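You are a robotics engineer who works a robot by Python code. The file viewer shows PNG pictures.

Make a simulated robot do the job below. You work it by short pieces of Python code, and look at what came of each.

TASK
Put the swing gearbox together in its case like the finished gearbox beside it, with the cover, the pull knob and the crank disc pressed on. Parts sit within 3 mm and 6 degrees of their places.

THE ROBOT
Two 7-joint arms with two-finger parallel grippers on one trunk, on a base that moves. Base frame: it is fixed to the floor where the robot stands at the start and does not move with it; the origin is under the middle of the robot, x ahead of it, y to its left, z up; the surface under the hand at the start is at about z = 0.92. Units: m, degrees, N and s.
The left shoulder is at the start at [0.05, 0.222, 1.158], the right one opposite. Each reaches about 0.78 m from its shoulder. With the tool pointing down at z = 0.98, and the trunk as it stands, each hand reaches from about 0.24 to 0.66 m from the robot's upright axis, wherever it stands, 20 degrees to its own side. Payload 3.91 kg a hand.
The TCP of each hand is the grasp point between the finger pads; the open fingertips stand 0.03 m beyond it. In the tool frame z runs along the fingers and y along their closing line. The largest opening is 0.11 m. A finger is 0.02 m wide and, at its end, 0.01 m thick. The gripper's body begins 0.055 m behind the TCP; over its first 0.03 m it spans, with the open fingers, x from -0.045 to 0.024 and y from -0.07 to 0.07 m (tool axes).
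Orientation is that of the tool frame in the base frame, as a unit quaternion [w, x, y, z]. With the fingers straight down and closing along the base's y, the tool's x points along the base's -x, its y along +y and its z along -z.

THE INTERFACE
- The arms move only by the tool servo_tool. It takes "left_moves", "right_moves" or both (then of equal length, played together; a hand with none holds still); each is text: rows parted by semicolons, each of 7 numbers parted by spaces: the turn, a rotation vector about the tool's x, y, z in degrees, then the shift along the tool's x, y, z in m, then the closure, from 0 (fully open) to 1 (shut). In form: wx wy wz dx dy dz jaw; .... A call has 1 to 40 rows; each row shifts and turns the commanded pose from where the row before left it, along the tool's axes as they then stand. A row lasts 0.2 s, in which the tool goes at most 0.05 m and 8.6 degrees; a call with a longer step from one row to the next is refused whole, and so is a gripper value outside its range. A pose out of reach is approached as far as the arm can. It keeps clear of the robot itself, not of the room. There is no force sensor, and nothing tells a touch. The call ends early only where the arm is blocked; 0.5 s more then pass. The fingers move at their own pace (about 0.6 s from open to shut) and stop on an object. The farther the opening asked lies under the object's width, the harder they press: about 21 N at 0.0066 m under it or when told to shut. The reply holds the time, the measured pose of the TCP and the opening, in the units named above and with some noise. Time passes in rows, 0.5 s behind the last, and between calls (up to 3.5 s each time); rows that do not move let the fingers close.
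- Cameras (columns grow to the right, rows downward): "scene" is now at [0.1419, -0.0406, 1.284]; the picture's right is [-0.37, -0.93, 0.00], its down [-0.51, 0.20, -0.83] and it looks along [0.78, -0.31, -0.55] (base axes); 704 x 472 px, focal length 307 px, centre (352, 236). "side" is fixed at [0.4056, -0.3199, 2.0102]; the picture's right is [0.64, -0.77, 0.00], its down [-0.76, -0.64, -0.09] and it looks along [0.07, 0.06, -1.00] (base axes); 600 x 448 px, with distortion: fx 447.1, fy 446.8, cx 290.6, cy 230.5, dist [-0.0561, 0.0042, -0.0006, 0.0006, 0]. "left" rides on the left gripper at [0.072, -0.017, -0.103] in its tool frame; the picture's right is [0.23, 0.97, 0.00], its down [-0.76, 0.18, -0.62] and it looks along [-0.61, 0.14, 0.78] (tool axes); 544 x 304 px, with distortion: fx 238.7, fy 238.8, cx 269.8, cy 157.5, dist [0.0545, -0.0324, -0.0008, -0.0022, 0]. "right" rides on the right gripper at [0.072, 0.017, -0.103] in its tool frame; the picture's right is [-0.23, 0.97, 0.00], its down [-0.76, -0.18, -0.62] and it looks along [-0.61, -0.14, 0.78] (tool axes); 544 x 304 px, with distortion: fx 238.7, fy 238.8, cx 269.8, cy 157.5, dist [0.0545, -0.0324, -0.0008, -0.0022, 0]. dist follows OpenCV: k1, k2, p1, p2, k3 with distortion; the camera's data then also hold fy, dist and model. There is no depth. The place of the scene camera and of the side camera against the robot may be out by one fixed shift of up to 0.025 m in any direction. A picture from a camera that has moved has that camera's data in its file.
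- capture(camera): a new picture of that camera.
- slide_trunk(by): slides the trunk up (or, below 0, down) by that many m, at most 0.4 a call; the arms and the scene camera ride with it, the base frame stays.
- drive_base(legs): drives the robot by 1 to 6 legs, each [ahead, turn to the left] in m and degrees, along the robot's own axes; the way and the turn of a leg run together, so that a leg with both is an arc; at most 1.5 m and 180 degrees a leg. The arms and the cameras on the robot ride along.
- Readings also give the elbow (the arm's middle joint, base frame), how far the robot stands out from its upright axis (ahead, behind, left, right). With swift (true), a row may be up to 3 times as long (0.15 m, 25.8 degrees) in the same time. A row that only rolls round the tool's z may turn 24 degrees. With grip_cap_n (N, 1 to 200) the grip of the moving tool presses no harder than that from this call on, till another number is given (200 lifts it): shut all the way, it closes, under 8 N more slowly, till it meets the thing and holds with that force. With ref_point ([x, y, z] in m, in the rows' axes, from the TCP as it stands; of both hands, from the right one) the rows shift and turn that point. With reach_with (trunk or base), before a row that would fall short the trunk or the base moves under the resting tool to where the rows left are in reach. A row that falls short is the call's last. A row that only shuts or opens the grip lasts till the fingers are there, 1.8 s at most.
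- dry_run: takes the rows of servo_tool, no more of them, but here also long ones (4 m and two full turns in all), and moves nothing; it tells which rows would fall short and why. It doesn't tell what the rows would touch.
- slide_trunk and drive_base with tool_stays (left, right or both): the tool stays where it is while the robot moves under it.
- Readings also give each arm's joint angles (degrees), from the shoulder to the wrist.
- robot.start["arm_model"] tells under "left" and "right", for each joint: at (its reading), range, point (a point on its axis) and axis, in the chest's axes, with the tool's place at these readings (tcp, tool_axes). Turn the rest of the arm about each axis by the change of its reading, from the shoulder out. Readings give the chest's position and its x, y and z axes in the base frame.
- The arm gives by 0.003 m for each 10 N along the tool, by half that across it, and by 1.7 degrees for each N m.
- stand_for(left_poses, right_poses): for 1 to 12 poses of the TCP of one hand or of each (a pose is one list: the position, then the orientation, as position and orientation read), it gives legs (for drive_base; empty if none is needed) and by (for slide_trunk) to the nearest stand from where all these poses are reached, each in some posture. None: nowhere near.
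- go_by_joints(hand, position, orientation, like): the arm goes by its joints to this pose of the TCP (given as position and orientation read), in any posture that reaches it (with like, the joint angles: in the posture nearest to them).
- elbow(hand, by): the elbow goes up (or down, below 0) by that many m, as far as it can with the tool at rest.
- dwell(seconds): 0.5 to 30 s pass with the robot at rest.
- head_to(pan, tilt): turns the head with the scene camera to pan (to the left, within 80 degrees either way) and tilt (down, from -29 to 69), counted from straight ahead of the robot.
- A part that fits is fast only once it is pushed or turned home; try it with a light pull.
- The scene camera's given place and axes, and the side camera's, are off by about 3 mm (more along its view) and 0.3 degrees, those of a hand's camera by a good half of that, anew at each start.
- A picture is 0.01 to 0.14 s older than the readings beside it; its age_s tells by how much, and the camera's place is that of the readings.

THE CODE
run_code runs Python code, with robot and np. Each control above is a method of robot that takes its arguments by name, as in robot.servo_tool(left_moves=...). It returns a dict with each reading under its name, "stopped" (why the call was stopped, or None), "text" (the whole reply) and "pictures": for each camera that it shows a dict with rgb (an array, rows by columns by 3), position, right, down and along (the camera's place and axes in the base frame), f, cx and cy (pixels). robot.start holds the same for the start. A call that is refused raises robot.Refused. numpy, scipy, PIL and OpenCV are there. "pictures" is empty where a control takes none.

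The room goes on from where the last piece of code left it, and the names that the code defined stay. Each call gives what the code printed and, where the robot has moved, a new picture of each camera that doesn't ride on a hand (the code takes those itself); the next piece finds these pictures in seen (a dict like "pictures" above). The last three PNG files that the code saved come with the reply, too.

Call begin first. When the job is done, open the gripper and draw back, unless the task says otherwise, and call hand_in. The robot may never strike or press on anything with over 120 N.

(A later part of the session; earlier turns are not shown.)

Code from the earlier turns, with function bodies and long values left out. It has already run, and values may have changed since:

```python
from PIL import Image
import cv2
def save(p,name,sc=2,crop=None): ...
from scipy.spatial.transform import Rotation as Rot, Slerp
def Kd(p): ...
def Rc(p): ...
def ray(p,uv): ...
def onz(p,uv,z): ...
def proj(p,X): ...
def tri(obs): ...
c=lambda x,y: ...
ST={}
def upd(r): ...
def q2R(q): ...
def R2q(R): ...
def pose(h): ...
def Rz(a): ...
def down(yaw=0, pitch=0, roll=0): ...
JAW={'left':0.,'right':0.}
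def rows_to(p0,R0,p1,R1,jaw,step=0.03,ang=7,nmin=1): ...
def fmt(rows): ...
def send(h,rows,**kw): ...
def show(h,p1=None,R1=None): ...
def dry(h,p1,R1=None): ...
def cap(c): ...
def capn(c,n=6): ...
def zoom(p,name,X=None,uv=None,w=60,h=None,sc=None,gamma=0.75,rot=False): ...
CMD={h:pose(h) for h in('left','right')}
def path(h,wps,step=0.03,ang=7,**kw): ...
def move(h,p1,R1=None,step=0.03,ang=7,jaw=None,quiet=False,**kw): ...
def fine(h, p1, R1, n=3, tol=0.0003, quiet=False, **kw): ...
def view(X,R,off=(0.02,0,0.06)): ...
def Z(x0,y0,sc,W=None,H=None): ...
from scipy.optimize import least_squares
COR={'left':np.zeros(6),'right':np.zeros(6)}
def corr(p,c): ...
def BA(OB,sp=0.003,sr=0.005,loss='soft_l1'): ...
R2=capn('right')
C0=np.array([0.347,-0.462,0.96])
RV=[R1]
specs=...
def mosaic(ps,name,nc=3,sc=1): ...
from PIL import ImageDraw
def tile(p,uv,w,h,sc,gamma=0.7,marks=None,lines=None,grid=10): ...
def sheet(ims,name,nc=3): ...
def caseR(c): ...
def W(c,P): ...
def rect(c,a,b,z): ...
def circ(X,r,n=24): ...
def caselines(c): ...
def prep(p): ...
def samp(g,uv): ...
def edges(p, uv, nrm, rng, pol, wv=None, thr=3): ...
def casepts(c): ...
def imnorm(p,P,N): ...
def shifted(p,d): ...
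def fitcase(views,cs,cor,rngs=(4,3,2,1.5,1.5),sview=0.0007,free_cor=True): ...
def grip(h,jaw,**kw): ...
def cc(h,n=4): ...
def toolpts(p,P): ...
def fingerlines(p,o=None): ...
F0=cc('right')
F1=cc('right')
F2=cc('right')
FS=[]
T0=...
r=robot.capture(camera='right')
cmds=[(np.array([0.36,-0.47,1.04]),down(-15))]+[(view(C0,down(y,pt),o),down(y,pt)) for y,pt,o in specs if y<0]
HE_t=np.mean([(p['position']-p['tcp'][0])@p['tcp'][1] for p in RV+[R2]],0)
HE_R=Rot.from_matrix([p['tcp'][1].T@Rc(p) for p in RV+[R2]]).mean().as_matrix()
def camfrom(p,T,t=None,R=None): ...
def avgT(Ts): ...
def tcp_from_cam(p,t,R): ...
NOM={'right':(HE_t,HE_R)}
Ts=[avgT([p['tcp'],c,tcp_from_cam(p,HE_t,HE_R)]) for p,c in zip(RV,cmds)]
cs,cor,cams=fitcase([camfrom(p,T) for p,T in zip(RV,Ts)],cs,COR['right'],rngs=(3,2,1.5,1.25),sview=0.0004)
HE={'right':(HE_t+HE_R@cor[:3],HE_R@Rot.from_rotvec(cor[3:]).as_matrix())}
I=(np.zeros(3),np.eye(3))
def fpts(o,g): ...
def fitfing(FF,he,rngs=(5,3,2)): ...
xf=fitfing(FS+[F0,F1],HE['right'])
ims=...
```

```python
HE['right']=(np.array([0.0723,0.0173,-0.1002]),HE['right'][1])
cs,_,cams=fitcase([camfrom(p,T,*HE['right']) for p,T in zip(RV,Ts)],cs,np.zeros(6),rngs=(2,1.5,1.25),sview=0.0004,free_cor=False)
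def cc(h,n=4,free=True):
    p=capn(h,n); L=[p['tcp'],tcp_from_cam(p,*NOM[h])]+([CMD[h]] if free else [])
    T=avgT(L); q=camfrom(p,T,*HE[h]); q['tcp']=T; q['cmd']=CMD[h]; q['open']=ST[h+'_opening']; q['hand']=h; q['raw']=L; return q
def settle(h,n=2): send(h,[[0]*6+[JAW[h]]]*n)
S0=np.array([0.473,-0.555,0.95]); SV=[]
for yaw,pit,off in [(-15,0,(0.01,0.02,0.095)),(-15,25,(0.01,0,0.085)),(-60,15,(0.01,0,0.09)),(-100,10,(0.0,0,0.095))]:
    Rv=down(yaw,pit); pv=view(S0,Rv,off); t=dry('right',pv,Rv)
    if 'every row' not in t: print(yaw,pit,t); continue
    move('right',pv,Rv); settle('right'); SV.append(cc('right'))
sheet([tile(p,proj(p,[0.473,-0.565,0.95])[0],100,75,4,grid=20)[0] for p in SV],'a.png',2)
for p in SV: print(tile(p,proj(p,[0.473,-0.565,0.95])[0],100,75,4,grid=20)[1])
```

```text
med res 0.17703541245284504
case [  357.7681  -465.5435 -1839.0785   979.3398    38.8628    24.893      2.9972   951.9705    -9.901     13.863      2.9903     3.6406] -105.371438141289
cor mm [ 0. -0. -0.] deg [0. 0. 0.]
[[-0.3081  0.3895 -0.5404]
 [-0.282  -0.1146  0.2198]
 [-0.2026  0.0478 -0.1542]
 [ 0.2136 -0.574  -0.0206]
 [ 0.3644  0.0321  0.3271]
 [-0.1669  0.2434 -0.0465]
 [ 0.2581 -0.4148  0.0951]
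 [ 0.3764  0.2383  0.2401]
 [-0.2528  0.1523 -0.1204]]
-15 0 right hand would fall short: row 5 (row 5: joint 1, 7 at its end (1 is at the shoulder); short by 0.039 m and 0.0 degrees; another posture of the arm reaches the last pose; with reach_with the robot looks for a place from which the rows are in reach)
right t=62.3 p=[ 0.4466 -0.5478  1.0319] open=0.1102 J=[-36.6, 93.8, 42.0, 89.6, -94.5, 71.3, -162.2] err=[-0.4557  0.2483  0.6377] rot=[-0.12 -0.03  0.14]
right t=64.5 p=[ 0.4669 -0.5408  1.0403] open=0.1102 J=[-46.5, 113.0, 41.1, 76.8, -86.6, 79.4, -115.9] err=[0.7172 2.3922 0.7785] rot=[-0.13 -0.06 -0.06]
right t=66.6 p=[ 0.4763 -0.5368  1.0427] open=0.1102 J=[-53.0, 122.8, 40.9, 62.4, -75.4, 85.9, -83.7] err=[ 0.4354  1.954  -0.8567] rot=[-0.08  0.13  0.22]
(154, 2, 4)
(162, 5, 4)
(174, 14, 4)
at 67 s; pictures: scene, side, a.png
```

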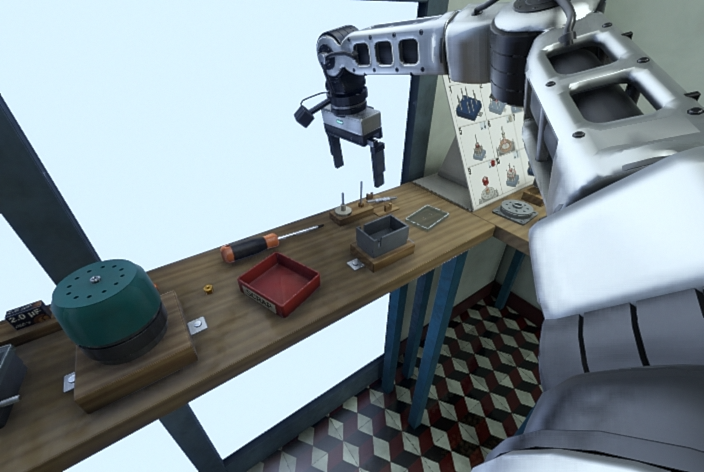

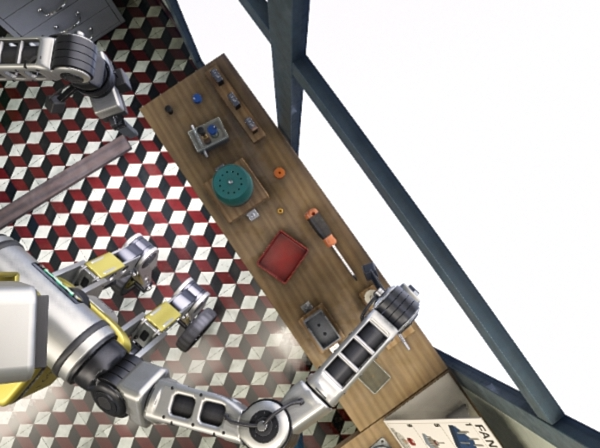

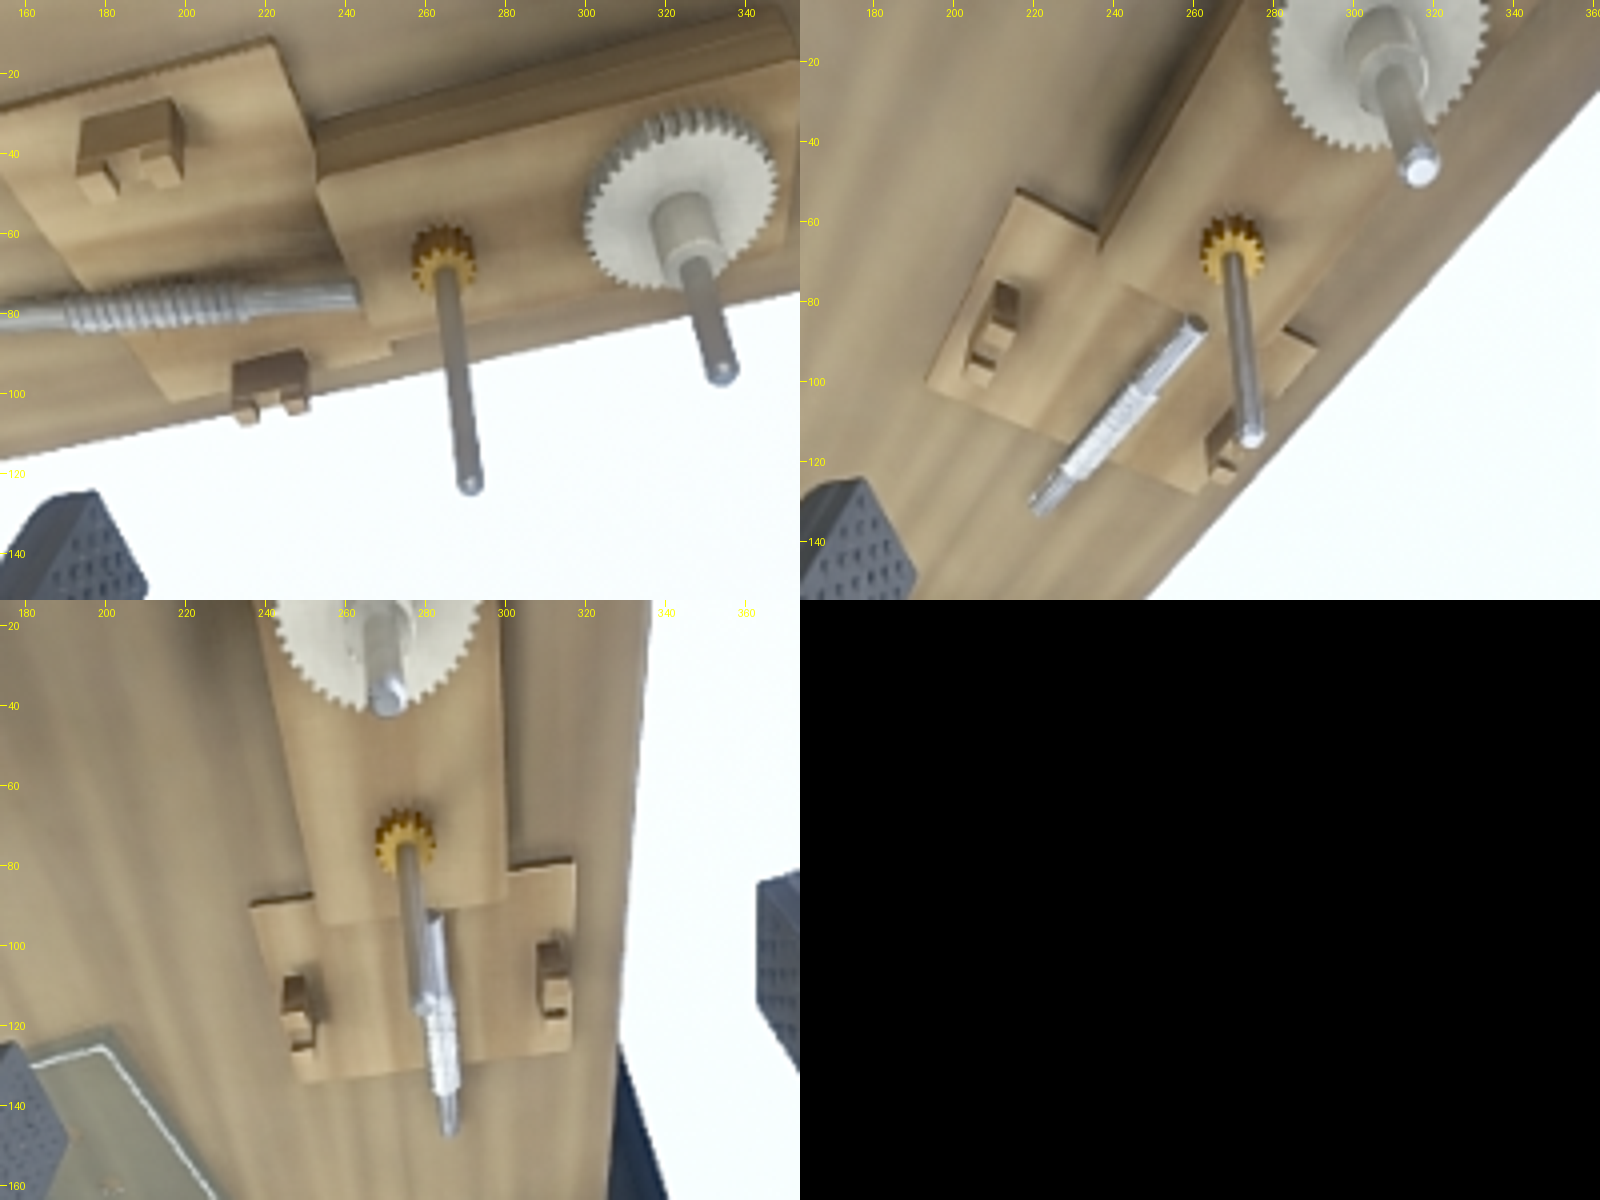

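```python
R2c=camfrom(R2,avgT([R2['tcp'],tcp_from_cam(R2,HE_t,HE_R),(np.array([0.46,-0.56,1.05]),down(-30,10))]),*HE['right'])
def TZ(x0,y0,sc,ox=0,oy=0): return lambda x,y:np.array((x0+(x-ox+.5)/sc-.5,y0+(y-oy+.5)/sc-.5))
t0=TZ(154,2,4);t1=TZ(162,5,4,800);t2=TZ(174,14,4,0,600);t3=Z(158,12,6,1320,780)
a,b,c_=SV
O={'pulltop':[(a,t0(470,484)),(b,t1(1252,436)),(c_,t2(425,1005)),(R2c,t3(563,232))],
'pinion':[(a,t0(445,268)),(b,t1(1232,256)),(c_,t2(406,848)),(R2c,t3(590,452))],
'outtop':[(a,t0(723,372)),(b,t1(1420,168)),(c_,t2(388,698)),(R2c,t3(199,464))],
'hubtop':[(a,t0(694,264)),(b,t1(1393,76)),(R2c,t3(250,575))],
'wn':[(a,t0(358,292)),(b,t1(1196,324)),(c_,t2(432,917)),(R2c,t3(703,382))],
'wf':[(b,t1(1037,510)),(c_,t2(452,1131)),(R2c,t3(1143,212))],
'standc':[(a,t0(320,182)),(b,t1(1100,252)),(R2c,t3(778,538))],
'platec':[(a,t0(272,42)),(b,t1(1020,192)),(c_,t2(251,906)),(R2c,t3(860,693))],
'rest':[(a,t0(167,168)),(b,t1(998,330)),(c_,t2(298,1019)),(R2c,t3(978,517))]}
G={}
for k,o in O.items():
    G[k],e=tri(o); print(k,G[k],np.array(e).ravel())
print(np.linalg.norm(G['wn']-G['wf']))
```

```text
pulltop [ 0.478  -0.5581  0.9942] [-0.7  1.3 -0.3 -0.6 -0.1 -0.7  0.  -0.2]
pinion [ 0.4778 -0.5578  0.9419] [-0.5  1.1 -0.  -0.3 -0.  -0.4 -0.  -0.6]
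outtop [ 0.4906 -0.5127  0.9812] [-0.8  1.3  0.  -0.6  0.2 -0.3  0.1 -1.1]
hubtop [ 0.4908 -0.5123  0.9542] [-0.6  0.4  0.  -0.1  0.5 -0.5]
wn [ 0.4761 -0.5779  0.9387] [-1.3  0.9  0.2 -0.2 -0.4 -0.3  0.6 -0.5]
wf [ 0.452  -0.6644  0.9225] [ 0.1 -0.1  0.1  0.2 -0.  -0.2]
standc [ 0.4533 -0.5704  0.9338] [-0.3 -0.2  0.5  1.2  0.3 -1.2]
platec [ 0.4345 -0.5671  0.9229] [-0.5  1.7 -0.6 -0.2  0.3 -0.4  0.1 -1. ]
rest [ 0.4347 -0.591   0.939 ] [-1.2  1.5  0.6  0.3 -0.5 -0.8  0.  -0.9]
0.09123113221903184
at 67 s; pictures: none, as the robot has not moved
```

```python
def rectify(p,X,half=0.025,n=500,R=np.eye(3),gamma=0.7,circles=(),marks=(),polys=()):
    # picture right = -R[:,1], up = +R[:,0]
    s=(np.arange(n)+.5)/n*2*half-half; U,V=np.meshgrid(s,s)
    P=np.array(X)+(-V.ravel())[:,None]*R[:,0]+(-U.ravel())[:,None]*R[:,1]
    uv=proj(p,P).astype(np.float32); a=(255*(p['rgbf']/255.)**gamma).astype(np.float32)
    im=cv2.remap(a,uv[:,0].reshape(n,n),uv[:,1].reshape(n,n),cv2.INTER_CUBIC).clip(0,255).astype(np.uint8)
    im=Image.fromarray(im); d=ImageDraw.Draw(im); k=n/(2*half)
    T=lambda Q:(n/2-((np.array(Q)-X)@R[:,1])*k-.5,n/2-((np.array(Q)-X)@R[:,0])*k-.5)
    for Q,r in circles:
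        x,y=T(Q); d.ellipse([x-r*k,y-r*k,x+r*k,y+r*k],outline=(0,255,0))
    for Q in marks:
        x,y=T(Q); d.line([x-4,y,x+4,y],fill='red'); d.line([x,y-4,x,y+4],fill='red')
    for pl in polys: d.line([T(Q) for Q in pl],fill=(0,255,0))
    return im
def proj(p,X):
    X=np.atleast_2d(X).astype(float); Xc=(X-p['position'])@Rc(p); x=Xc[:,0]/Xc[:,2]; y=Xc[:,1]/Xc[:,2]
    K,d=Kd(p); r2=x*x+y*y; f=1+d[0]*r2+d[1]*r2**2+d[4]*r2**3
    return np.c_[K[0,0]*(x*f+2*d[2]*x*y+d[3]*(r2+2*x*x))+K[0,2],K[1,1]*(y*f+d[2]*(r2+2*y*y)+2*d[3]*x*y)+K[1,2]]
Xw=np.array([0.4907,-0.5125,0.9415]); Xp=np.array([0.4779,-0.5579,0.942])
ims=[rectify(p,Xw,circles=[(Xw,0.019)],marks=[Xw]) for p in(R2c,SV[0],SV[1])]+[rectify(p,Xp,0.012,circles=[(Xp,0.007)],marks=[Xp]) for p in(R2c,SV[1],SV[2])]
sheet(ims,'a.png')
def ring(p,X,r,n=360,ch=None):
    t=np.arange(n)*2*np.pi/n; v=samp(prep(p),proj(p,np.array(X)+r*np.c_[np.cos(t),np.sin(t),0*t]))
    return t,(v@np.array(ch) if ch is not None else v.mean(1))
for X,r,ch in((Xw,0.018,(0,0,1)),(Xp,0.0058,(1,0,-1))):
    t,v=ring(R2c,X,r,ch=ch); F=abs(np.fft.rfft(v-v.mean())); k=np.argsort(-F[8:])[:5]+8; print(k,F[k])
```

```text
[39 38 40  8 37] [1853.7699 1558.5816  884.4858  535.1565  448.322 ]
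[11 12  8 14  9] [364.5411 330.5848 161.9944 112.1174  61.1492]
at 67 s; pictures: a.png
```

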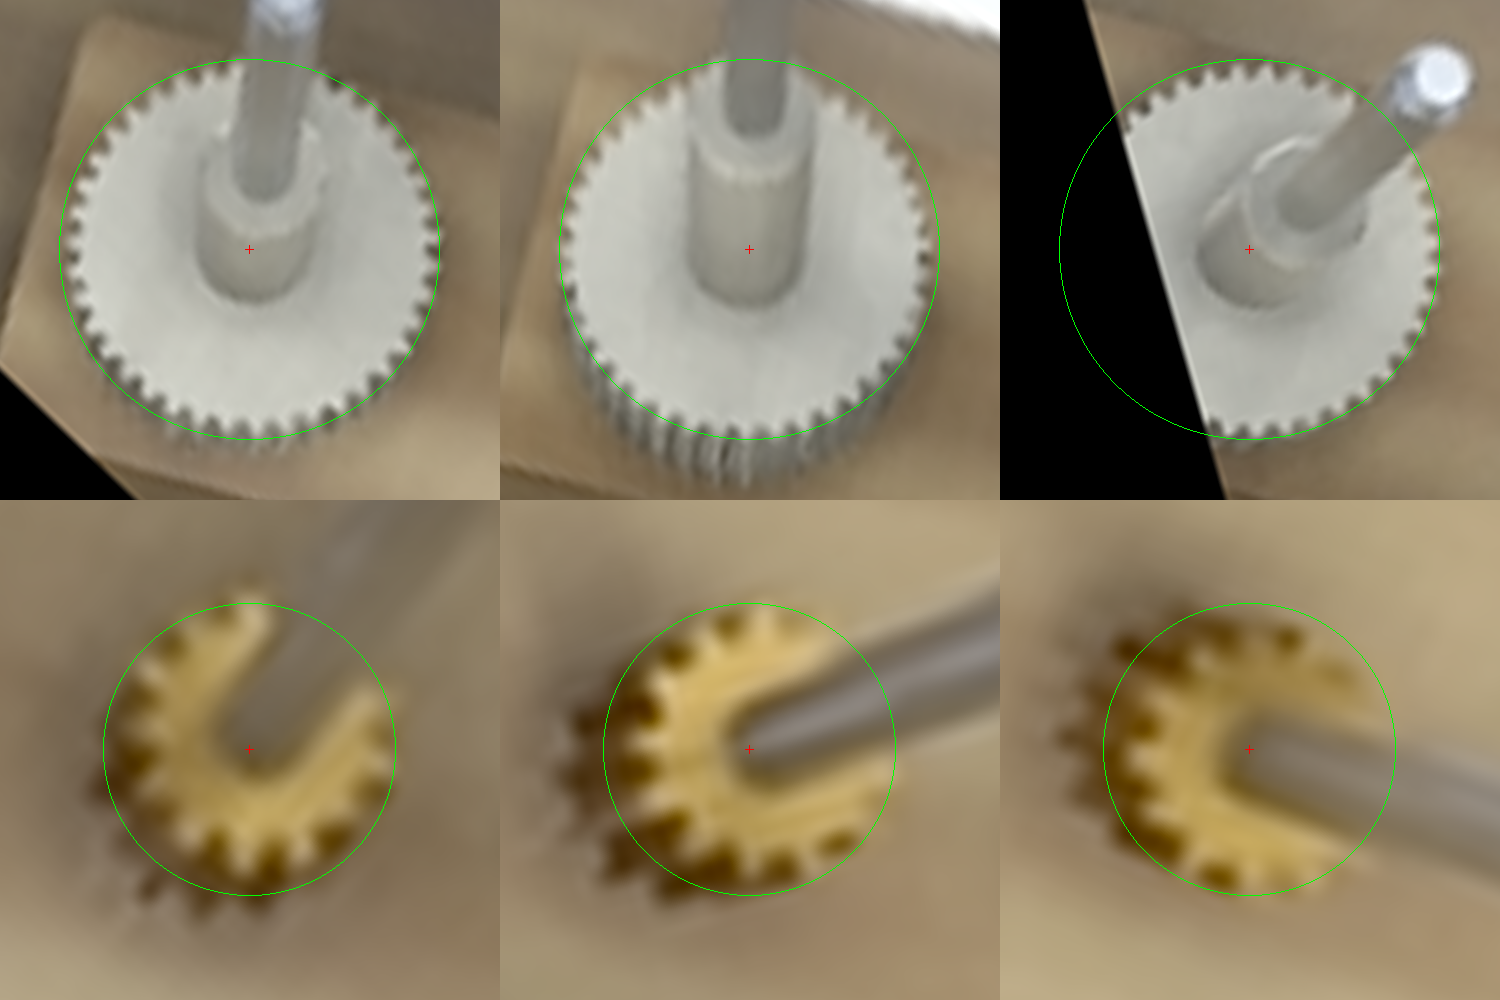

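```python
from scipy.optimize import minimize
from scipy.ndimage import uniform_filter1d
def gearfit(p,X,N,rs,ch=(0,0,1),srch=0.0015,mask=None,R=np.eye(3)):
    n=N*12; t=np.arange(n)*2*np.pi/n; g=prep(p); cs_=np.c_[np.cos(t),np.sin(t),0*t]@R.T
    w=np.ones(n) if mask is None else mask(np.degrees(t)).astype(float)
    def amp(d):
        c=np.array(X)+R@np.r_[d,0]
        v=np.mean([samp(g,proj(p,c+r*cs_))@np.array(ch) for r in rs],0)
        v=v-uniform_filter1d(v,12,mode='wrap')
        return (v*w*np.exp(1j*N*t)).sum()/w.sum()
    gr=np.linspace(-srch,srch,13); best=max([(abs(amp((a,b))),a,b) for a in gr for b in gr])
    s=minimize(lambda d:-abs(amp(d*1e-3)),np.array(best[1:])*1e3,method='Nelder-Mead',options=dict(xatol=0.005,fatol=1e-3,initial_simplex=np.array(best[1:])*1e3+np.array([[0,0],[.1,0],[0,.1]])))
    d=s.x*1e-3; A=amp(d)
    return np.array(X)+R@np.r_[d,0],abs(A),(np.degrees(np.angle(A))/N)%(360/N)
for N in(38,39,40):
    for p in(R2c,SV[0]): print(N,gearfit(p,Xw,N,(0.0176,0.018,0.0184)))
for p in(R2c,SV[0],SV[1],SV[2]): print(gearfit(p,Xp,12,(0.0052,0.0057),ch=(1,0,0),srch=0.0008))
Rg=down(-45)
print(dry('right',[0.4907,-0.5125,1.04],Rg)); print(dry('right',[0.4907,-0.5125,0.995],Rg)); print(ST['right_elbow'])
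```

```text
38 (array([ 0.4903, -0.5126,  0.9415]), np.float64(4.575803145674097), np.float64(1.5642267177621587))
38 (array([ 0.4896, -0.5118,  0.9415]), np.float64(3.2352979502782677), np.float64(1.236560925793896))
39 (array([ 0.4909, -0.5129,  0.9415]), np.float64(6.881840508394795), np.float64(5.415281441352196))
39 (array([ 0.4902, -0.512 ,  0.9415]), np.float64(4.150641080986129), np.float64(5.275606227543857))
40 (array([ 0.4914, -0.5133,  0.9415]), np.float64(4.145794433187524), np.float64(8.559579694832967))
40 (array([ 0.4908, -0.5121,  0.9415]), np.float64(2.794800083884199), np.float64(0.37169282295762945))
(array([ 0.4782, -0.558 ,  0.942 ]), np.float64(2.9470256662349743), np.float64(24.783425195367517))
(array([ 0.4777, -0.5574,  0.942 ]), np.float64(2.0279245497016354), np.float64(21.602037517475356))
(array([ 0.4779, -0.5583,  0.942 ]), np.float64(4.425615568543671), np.float64(25.631703128097808))
(array([ 0.4776, -0.5582,  0.942 ]), np.float64(2.38991196090305), np.float64(29.474341853229674))
every row is in reach
every row is in reach
[0.1981, -0.4659, 1.2485]
at 67 s; pictures: scene, side
```

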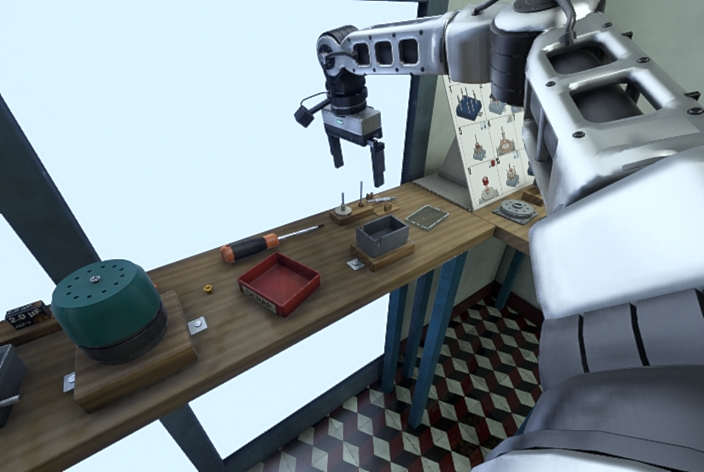

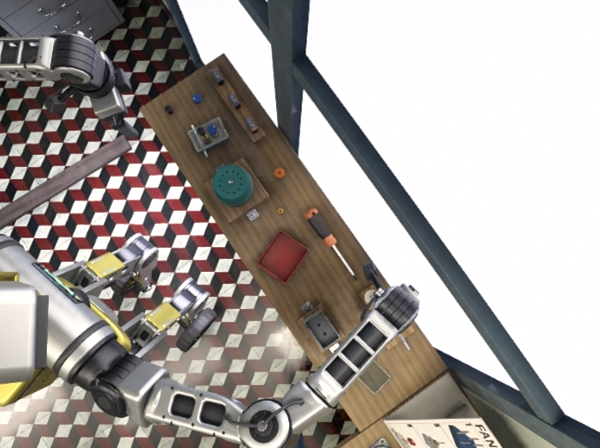

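```python
for N in(11,12,13,14):
    print(N,[np.round(gearfit(p,Xp,N,(0.0052,0.0057),ch=(1,0,0),srch=0.0005)[1:],1) for p in(R2c,SV[0],SV[1],SV[2])])
Xw=np.array([0.4908,-0.5127,0.9405])
move('right',[Xw[0],Xw[1],1.05],Rg,jaw=0.72)
move('right',[Xw[0],Xw[1],1.02],Rg); settle('right')
A1=cc('right')
g=gearfit(A1,Xw,39,(0.0176,0.018,0.0184)); print(g); print('tool',(g[0]-A1['tcp'][0])@A1['tcp'][1], A1['tcp'][0])
def axis(p,X,z0,z1): return proj(p,[[X[0],X[1],z0],[X[0],X[1],z1]])
sheet([tile(A1,(268,95),70,70,5,lines=[axis(A1,g[0],0.9405,0.9812),proj(A1,circ(g[0],0.0187))]+fingerlines(A1))[0]],'a.png')
```

```text
11 [array([2.8, 6.4]), array([ 2.3, 10.2]), array([ 4.4, 24. ]), array([ 2.9, 24.6])]
12 [array([ 2.9, 24.8]), array([ 2. , 21.6]), array([ 4.4, 25.6]), array([ 2.4, 29.5])]
13 [array([2.7, 5.5]), array([1.6, 5.1]), array([2.9, 5.5]), array([1.9, 4.8])]
14 [array([ 1.2, 25.4]), array([0.8, 9.9]), array([1.1, 3.8]), array([ 0.8, 19.2])]
right t=69.2 p=[ 0.4921 -0.5121  1.0506] open=0.0304 J=[-56.3, 123.9, 46.2, 57.3, -67.0, 87.6, -141.6] err=[1.3 0.6 0.6] rot=[ 0.02 -0.26  0.33]
right t=69.8 p=[ 0.4905 -0.5135  1.0215] open=0.0304 J=[-58.3, 123.4, 43.2, 59.1, -65.5, 82.5, -141.2] err=[-0.3 -0.8  1.5] rot=[-0.09 -0.21  0.08]
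(array([ 0.4913, -0.5134,  0.9405]), np.float64(7.353192192710931), np.float64(5.353063173007587))
tool [-0.0004  0.0001  0.0806] [ 0.4907 -0.5131  1.0211]
at 70 s; pictures: scene, side, a.png
```

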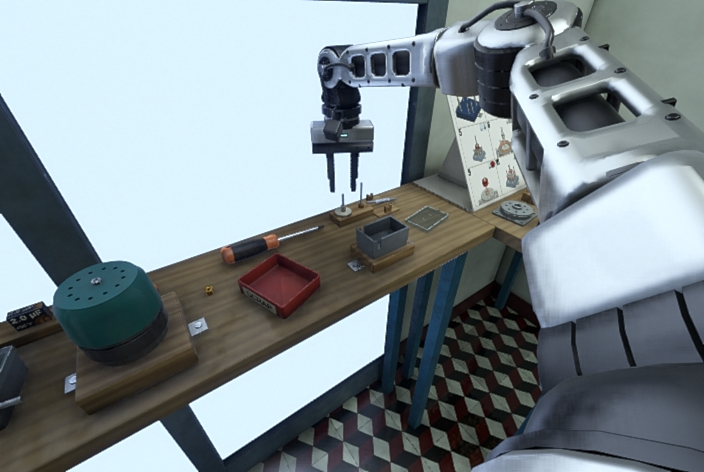

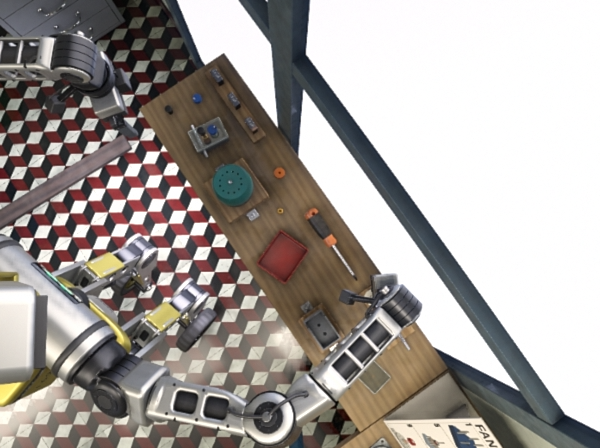

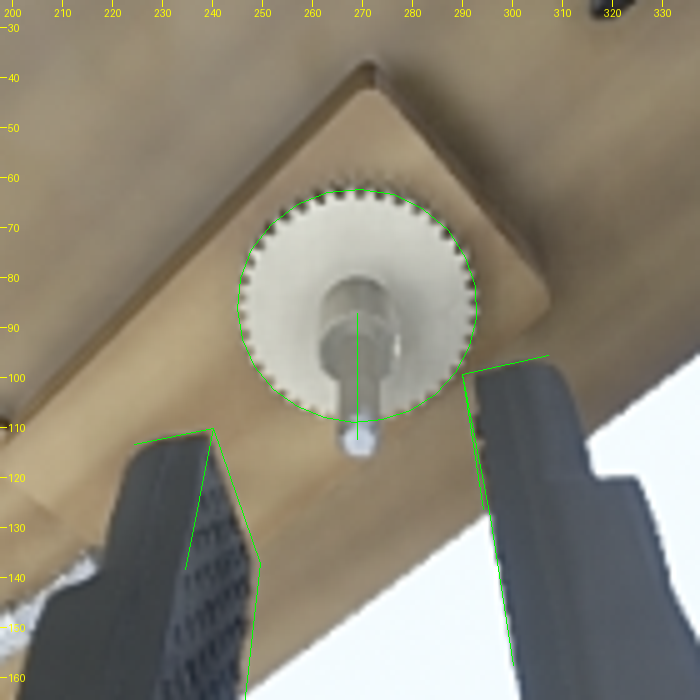

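```python
move('right',[Xw[0]+0.0003,Xw[1]-0.0003,0.995],Rg,step=0.01); settle('right')
A2=cc('right'); 
def intool(p,X): return (np.array(X)-p['tcp'][0])@p['tcp'][1]
g2=gearfit(A2,Xw,39,(0.0176,0.018,0.0184)); print(g2,intool(A2,g2[0])*1000)
grip('right',0.9); grip('right',1.0)
A3=cc('right'); g3=gearfit(A3,Xw,39,(0.0176,0.018,0.0184)); print(g3,intool(A3,g3[0])*1000); show('right',*CMD['right'])
sheet([tile(p,(268,105),50,50,7,lines=[axis(p,g[0],0.9405,0.9812),proj(p,circ(g[0],0.0187))])[0] for p,g in((A2,g2),(A3,g3))],'a.png')
```

```text
right t=71.3 p=[ 0.4909 -0.5122  0.9949] open=0.0304 J=[-59.3, 124.0, 39.3, 59.7, -62.9, 78.3, -141.6] err=[-0.2  0.8 -0.1] rot=[ 0.02 -0.26  0.08]
(array([ 0.4909, -0.513 ,  0.9405]), np.float64(7.125530975897768), np.float64(5.425009491490323)) [ 0.3754 -0.333  54.6372]
right opening 0.0103
right opening 0.0048
(array([ 0.4911, -0.5128,  0.9405]), np.float64(6.931928482078962), np.float64(5.116720805530367)) [ 0.361 -0.04  54.637]
right t=73.9 p=[ 0.4911 -0.5121  0.9949] open=0.0048 J=[-59.3, 124.0, 39.4, 59.7, -62.9, 78.3, -141.6] err=[-0.   0.9 -0.1] rot=[-0.09 -0.21  0.08]
at 74 s; pictures: scene, side, a.png
```

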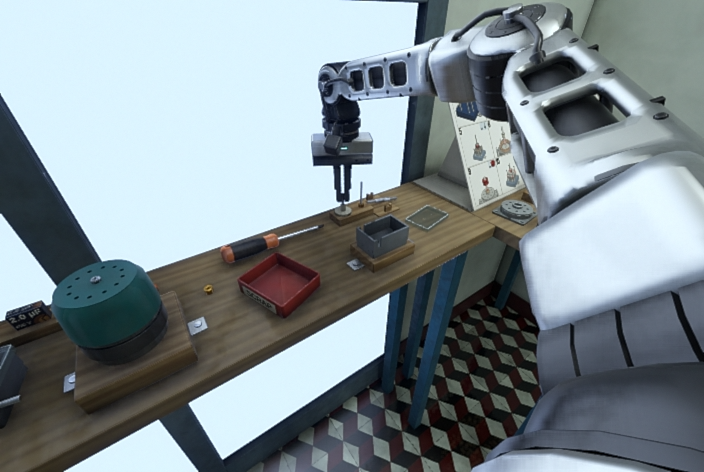

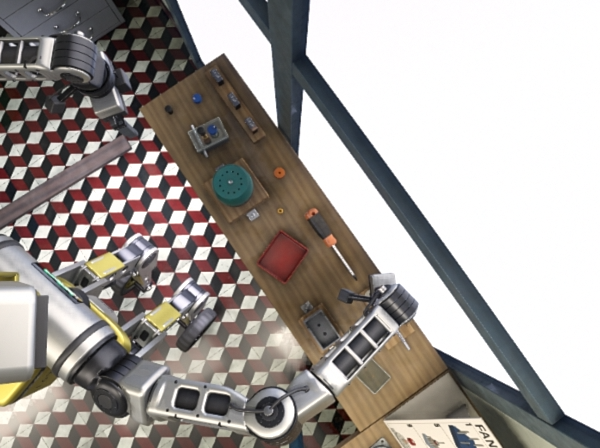

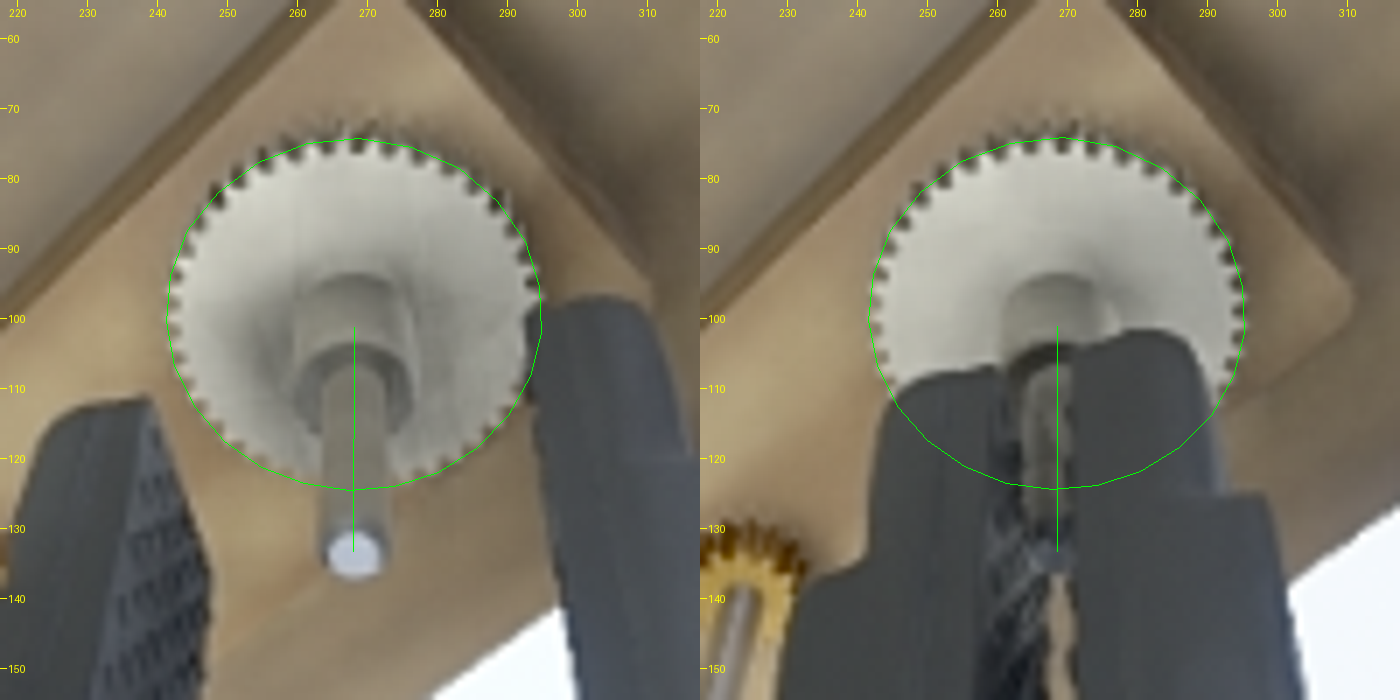

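```python
p0=CMD['right'][0]
path('right',[(p0+[0,0,0.015],None,0.004),(p0+[0,0,0.08],None,0.02)]); settle('right'); show('right',*CMD['right'])
A4=cc('right')
def inT(p):
    q=camfrom(p,I,*HE[p['hand']]); q['tcp']=I; return q
RT=np.diag([1.,-1,-1])
gt=gearfit(inT(A4),[0.0004,0,0.0546],39,(0.0176,0.018,0.0184),R=RT); print(gt)
print(gearfit(inT(A3),[0.0004,0,0.0546],39,(0.0176,0.018,0.0184),R=RT))
sc=capn('scene',8); X=toolpts(A4,[0,0,0.055])[0]
sheet([tile(A4,(268,105),50,50,7)[0],tile(sc,proj(sc,X)[0],35,35,10)[0]],'a.png')
```

```text
right t=76.5 p=[ 0.4911 -0.5117  1.0765] open=0.0048 J=[-51.5, 127.1, 39.2, 55.0, -61.7, 88.5, -143.5] err=[-0.   1.3  1.5] rot=[-0.09 -0.21  0.08]
(array([ 0.0003, -0.0002,  0.0546]), np.float64(4.979029326401375), np.float64(8.253206441459128))
(array([ 0.0004, -0.    ,  0.0546]), np.float64(6.945092528126785), np.float64(8.566096522093165))
at 77 s; pictures: scene, side, a.png
```

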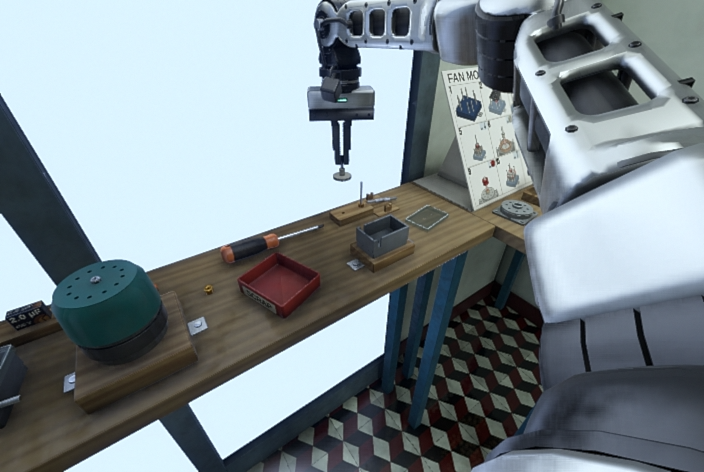

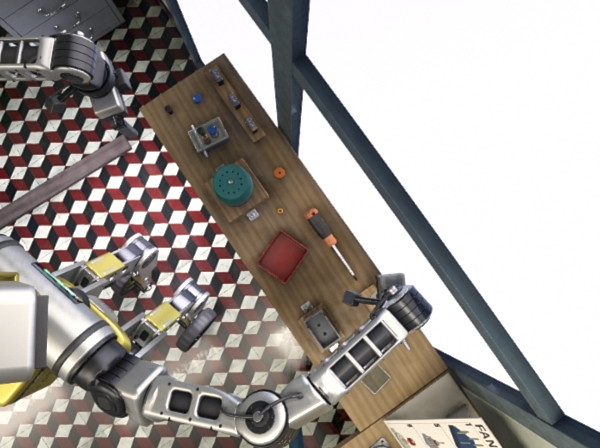

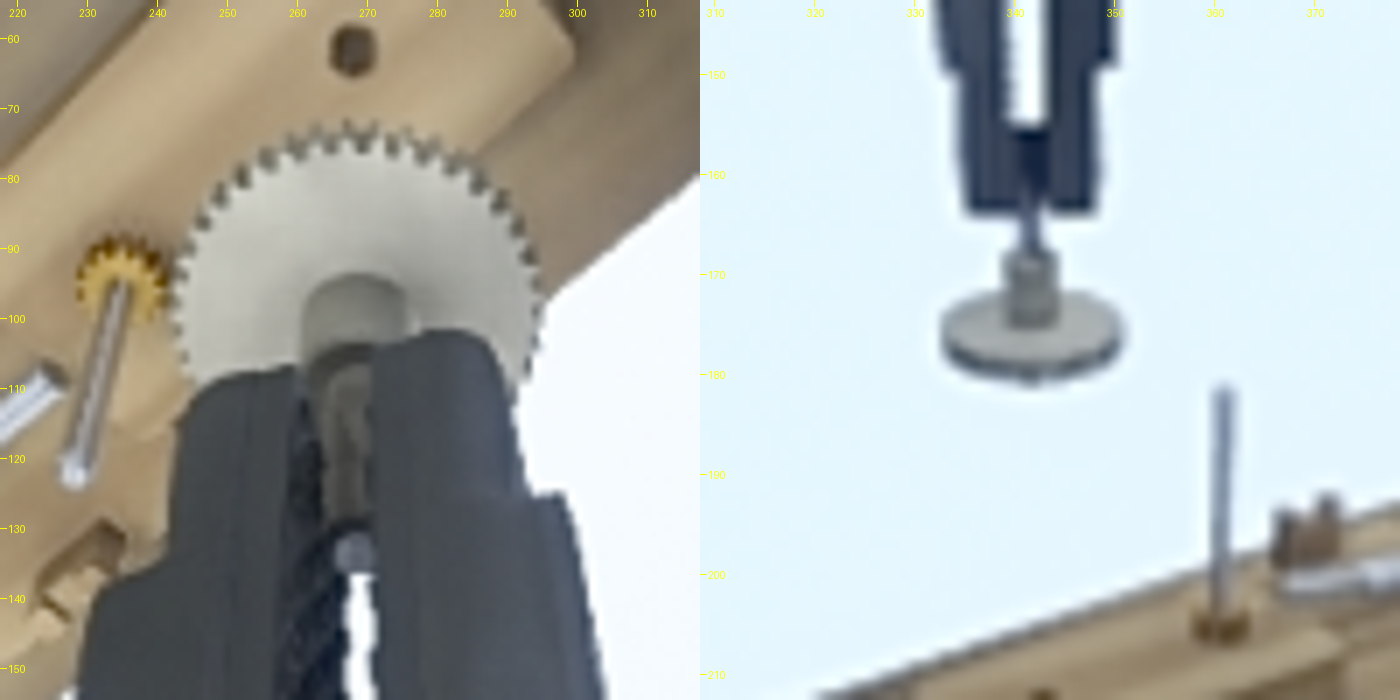

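```python
for z in(0.933,0.935,0.937): print(z,onz(A4,(268,61.7),z))
def hullmask(p,Ps,grow=2):
    m=np.zeros(p['rgb'].shape[:2],np.uint8)
    for P in Ps:
        uv=proj(p,P); cv2.fillConvexPoly(m,cv2.convexHull(uv.round().astype(np.int32)),1)
    return cv2.dilate(m,np.ones((2*grow+1,2*grow+1),np.uint8))
def box(x0,x1,y0,y1,z0,z1): return np.array([[x,y,z] for x in(x0,x1) for y in(y0,y1) for z in(z0,z1)])
def handvols(p):
    o=p['open']/2
    return [toolpts(p,b) for s in(1,-1) for b in(box(-.0105,.0105,s*o,s*(o+.0115),0,.0305),box(-.0105,.0105,s*o,s*(o+.019),-.055,.007))]+[toolpts(p,box(-.045,.024,-.07,.07,-.06,-.054))]
def cyl(X,r,z0,z1): return np.vstack([circ([X[0],X[1],z0],r,16),circ([X[0],X[1],z1],r,16)])
def locate(p,vols=(),holes=True,rngs=(3,2,1.25),sr=0.15,st=0.7,pts=None,quiet=False,thr=3):
    prep(p); m=hullmask(p,handvols(p)+list(vols),3); P,N,pol=casepts(cs) if pts is None else pts
    if not holes and pts is None: P,N,pol=P[:-32],N[:-32],pol[:-32]
    def cam(x):
        dR=Rot.from_rotvec(x[3:]).as_matrix(); piv=p['tcp'][0]-[0,0,0.04]
        T=(piv+dR@(p['tcp'][0]-piv)+x[:3],dR@p['tcp'][1]); q=camfrom(p,T,*HE[p['hand']]); q['tcp']=T; return q
    x=np.zeros(6)
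    for rng in rngs:
        q=cam(x); uv,n=imnorm(q,P,N); e,ok,b=edges(q,uv,n,rng,pol,thr=thr)
        iu=uv.round().astype(int); ok&=m[iu[:,1].clip(0,303),iu[:,0].clip(0,543)]==0
        def res(x):
            r=(((proj(cam(x),P)-e)*n).sum(1))[ok]; f=0.4 if rng<2.5 else 1.0
            return np.r_[np.sign(r)*f*np.sqrt(np.log1p((r/f)**2)),x[:3]*1000/st*0.5,np.degrees(x[3:])/sr*0.5]
        s=least_squares(res,x,x_scale=0.001); x=s.x
    if not quiet: print('locate: n',ok.sum(),'med',np.median(abs(s.fun[:-6])).round(3),'shift mm',x[:3]*1000,'rot',np.degrees(x[3:]))
    q=cam(x); q['used']=e[ok]; return q
H1=W(cs,[cs[8],0,cs[7]])[0]; H2=W(cs,[cs[9],0,cs[7]])[0]; print(H1,H2)
Gt=gt[0]
def tcp_for(X,R,Pt): return np.array(X)-R@np.array(Pt)
move('right',tcp_for([H2[0],H2[1],1.02],Rg,Gt),Rg); settle('right')
def chk(name='a.png',vols=(),Pt=None,H=None,extra=None,**kw):
    p=cc('right',free=kw.pop('free',True)); q=locate(p,[toolpts(p,v) for v in vols],**kw)
    X=toolpts(q,Pt)[0]; print('part',X,'off mm',(X-H)*1000,'tilt',np.degrees(q['tcp'][1][:2,2]).round(2))
    tile(q,(268,80),85,75,6,lines=[proj(q,l) for l in caselines(cs)],marks=q['used'])[0].save(name)
    return q,X
gv=[cyl(Gt,0.019,Gt[2]-0.001,Gt[2]+0.007)]
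q,X=chk(vols=gv,Pt=Gt,H=H2)
```

```text
0.933 [ 0.4909 -0.5131  0.933 ]
0.935 [ 0.4906 -0.5126  0.935 ]
0.937 [ 0.4903 -0.5121  0.937 ]
[ 0.3604 -0.456   0.952 ] [ 0.3541 -0.4789  0.952 ]
right t=78.0 p=[ 0.3557 -0.4777  1.0753] open=0.0048 J=[-14.4, 96.1, 29.6, 99.0, -81.7, 103.6, -122.8] err=[1.2694 1.313  0.7   ] rot=[-0.13 -0.32  0.08]
locate: n 83 med 0.108 shift mm [-0.3435  0.6947 -0.0505] rot [0.0312 0.0417 0.0238]
part [ 0.3546 -0.4776  1.0203] off mm [ 0.5224  1.3366 68.3453] tilt [ 0.09 -0.04]
at 78 s; pictures: scene, side, a.png
```

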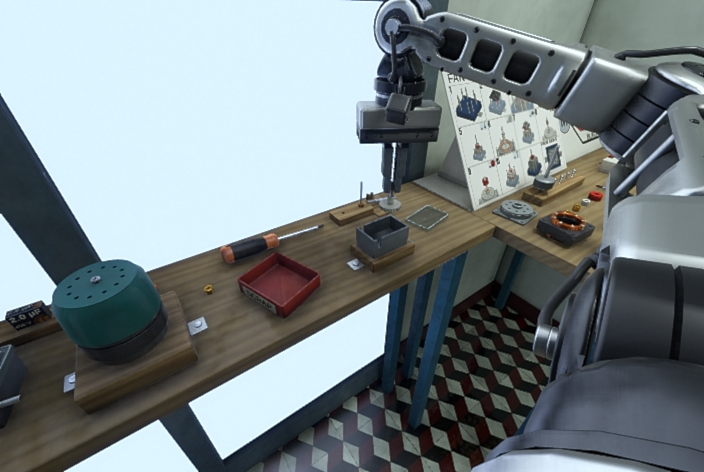

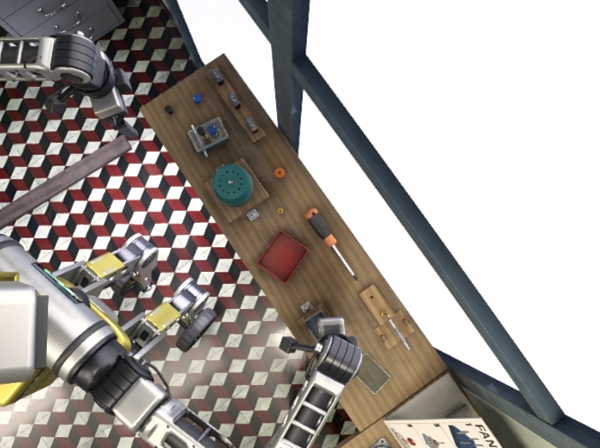

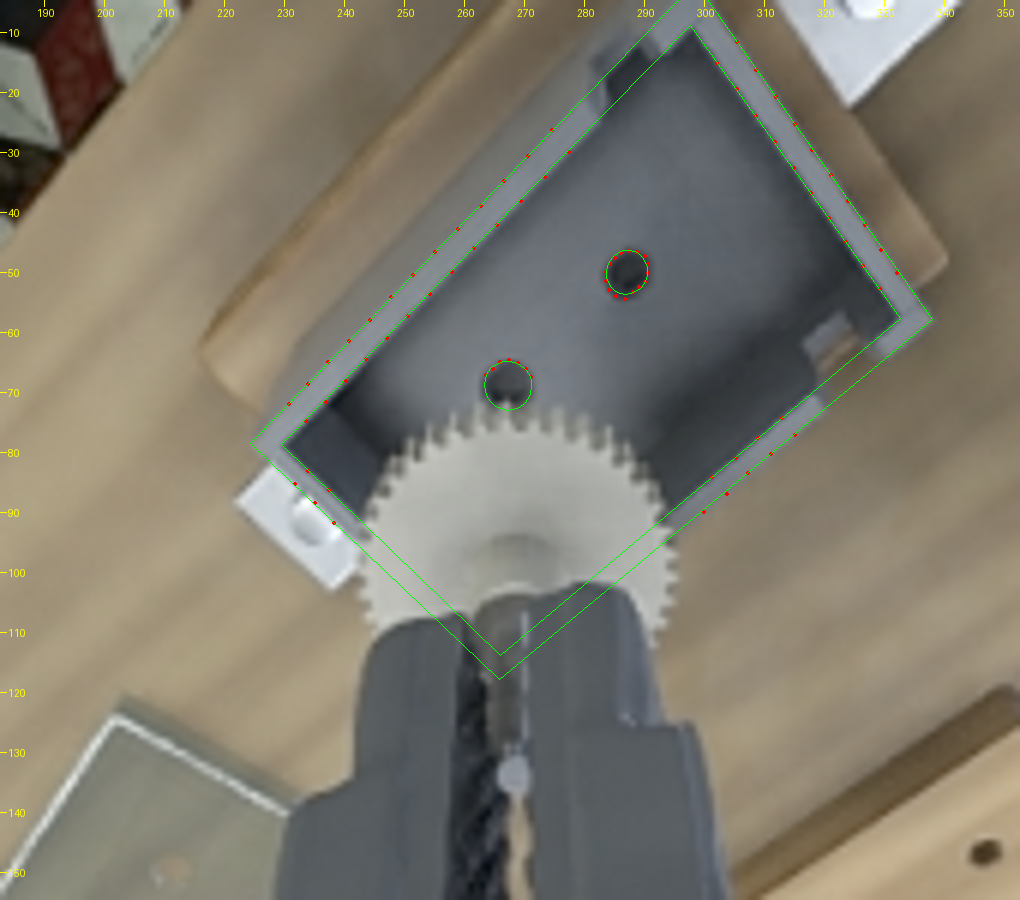

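```python
def nudge(h,d,step=0.01,**kw):
    r=path(h,[(CMD[h][0]+np.array(d),None)],step,**kw); settle(h); return r
for zt in(0.992,0.971,0.971):
    nudge('right',np.r_[H2[:2]-X[:2],zt-X[2]])
    q,X=chk(vols=gv,Pt=Gt,H=H2)
print(gearfit(inT(q),Gt,39,(0.0176,0.018,0.0184),R=RT))
```

```text
locate: n 76 med 0.098 shift mm [0.3651 0.3446 0.2448] rot [-0.0325  0.0058 -0.0157]
part [ 0.3541 -0.4794  0.9922] off mm [ 0.0484 -0.4562 40.2148] tilt [ 0.1  -0.09]
locate: n 70 med 0.145 shift mm [ 0.711  -0.0045  0.3636] rot [-0.0739  0.0516 -0.0115]
part [ 0.3544 -0.4796  0.9706] off mm [ 0.2992 -0.6749 18.6513] tilt [ 0.07 -0.14]
locate: n 65 med 0.128 shift mm [-0.3949  0.1135  0.2967] rot [-0.0122  0.0642 -0.0122]
part [ 0.3538 -0.4788  0.9714] off mm [-0.2834  0.1133 19.4552] tilt [ 0.08 -0.07]
(array([0.0004, 0.    , 0.0546]), np.float64(6.370475217548713), np.float64(8.630440574859946))
at 82 s; pictures: scene, side, a.png
```

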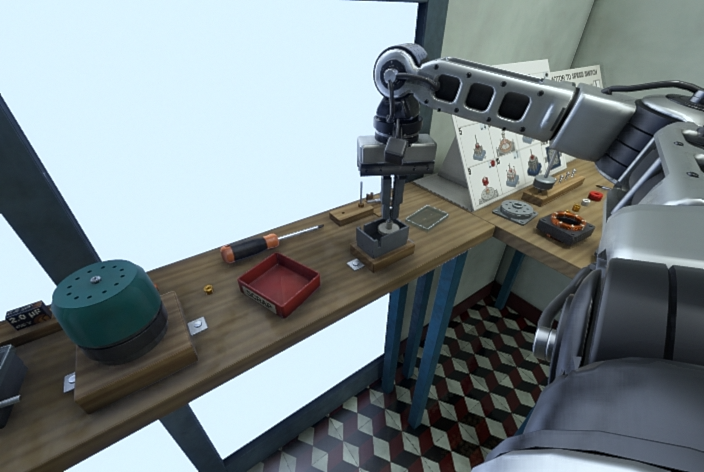

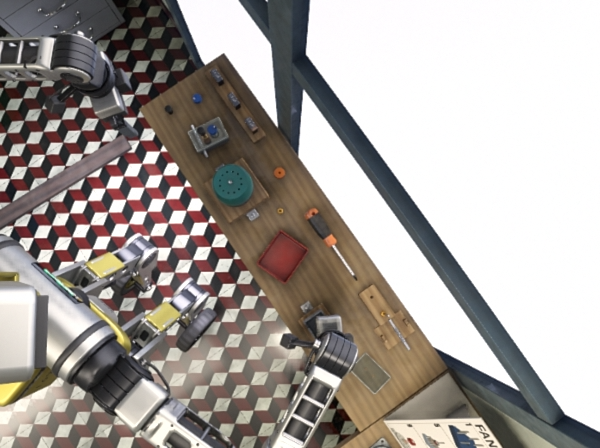

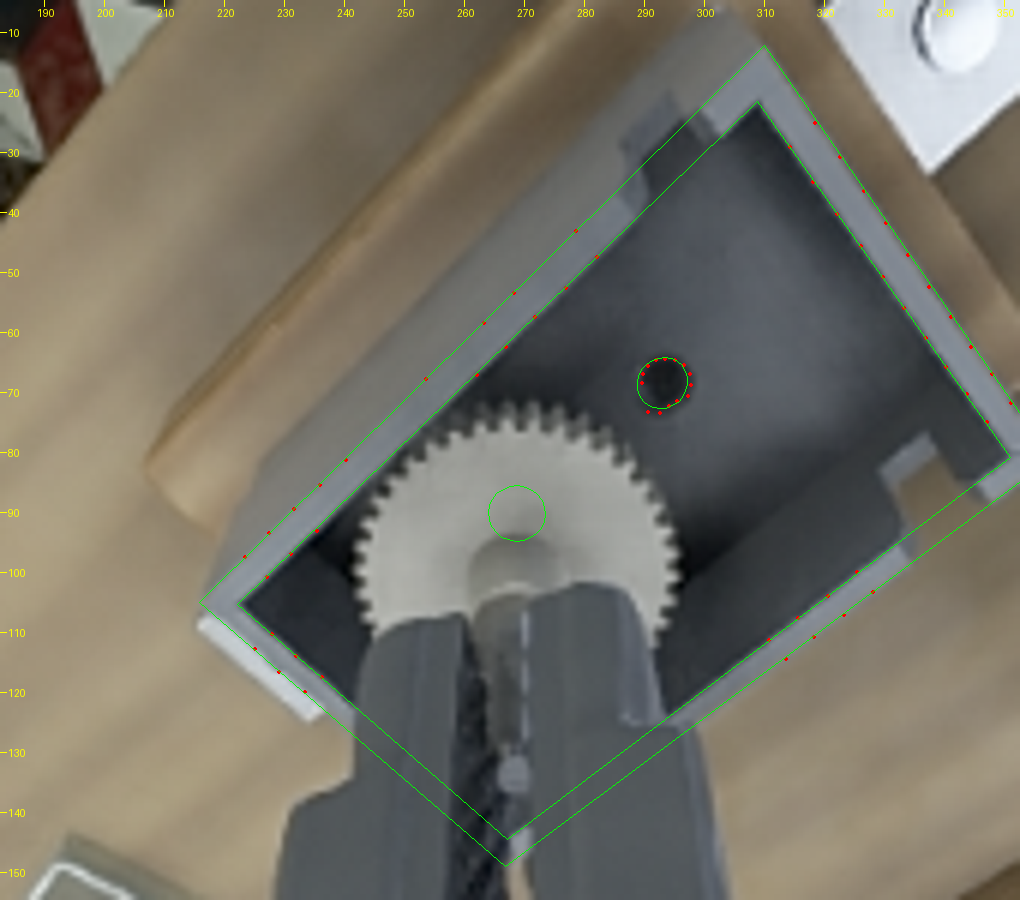

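```python
for i in range(4):
    nudge('right',np.r_[(H2[:2]-X[:2])*(0.5 if i==0 else 0),-0.003],step=0.002)
    q,X=chk(vols=gv,Pt=Gt,H=H2,quiet=True); g=gearfit(inT(q),Gt,39,(0.0176,0.018,0.0184),R=RT)
    print('   cmd z',CMD['right'][0][2],'seen z',q['tcp'][0][2],'gear in tool',g[0]*1000,g[1:])
    if np.linalg.norm(g[0]-Gt)>0.0006: break
```

```text
part [ 0.3538 -0.4788  0.9684] off mm [-0.29    0.0647 16.4001] tilt [ 0.1  -0.06]
   cmd z 1.0224770509741445 seen z 1.0229712123817924 gear in tool [ 0.4062  0.0202 54.6   ] (np.float64(5.67997493978607), np.float64(8.600035009801212))
part [ 0.3537 -0.4788  0.9652] off mm [-0.3471  0.0661 13.2039] tilt [ 0.07 -0.09]
   cmd z 1.0194770509741446 seen z 1.0197748853473925 gear in tool [ 0.3919  0.0415 54.6   ] (np.float64(5.083636647923693), np.float64(8.637134383085964))
part [ 0.3541 -0.4793  0.963 ] off mm [ 0.0239 -0.4154 11.0637] tilt [ 0.11 -0.18]
   cmd z 1.0164770509741448 seen z 1.0176348484898727 gear in tool [ 0.3759  0.0394 54.6   ] (np.float64(5.132693840103872), np.float64(8.664386129312177))
part [ 0.3541 -0.4796  0.9594] off mm [-0.0283 -0.686   7.4206] tilt [ 0.09 -0.16]
   cmd z 1.0134770509741449 seen z 1.0139916516111402 gear in tool [ 0.3589  0.047  54.6   ] (np.float64(4.001126454469871), np.float64(8.728548498100885))
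at 87 s; pictures: scene, side, a.png
```

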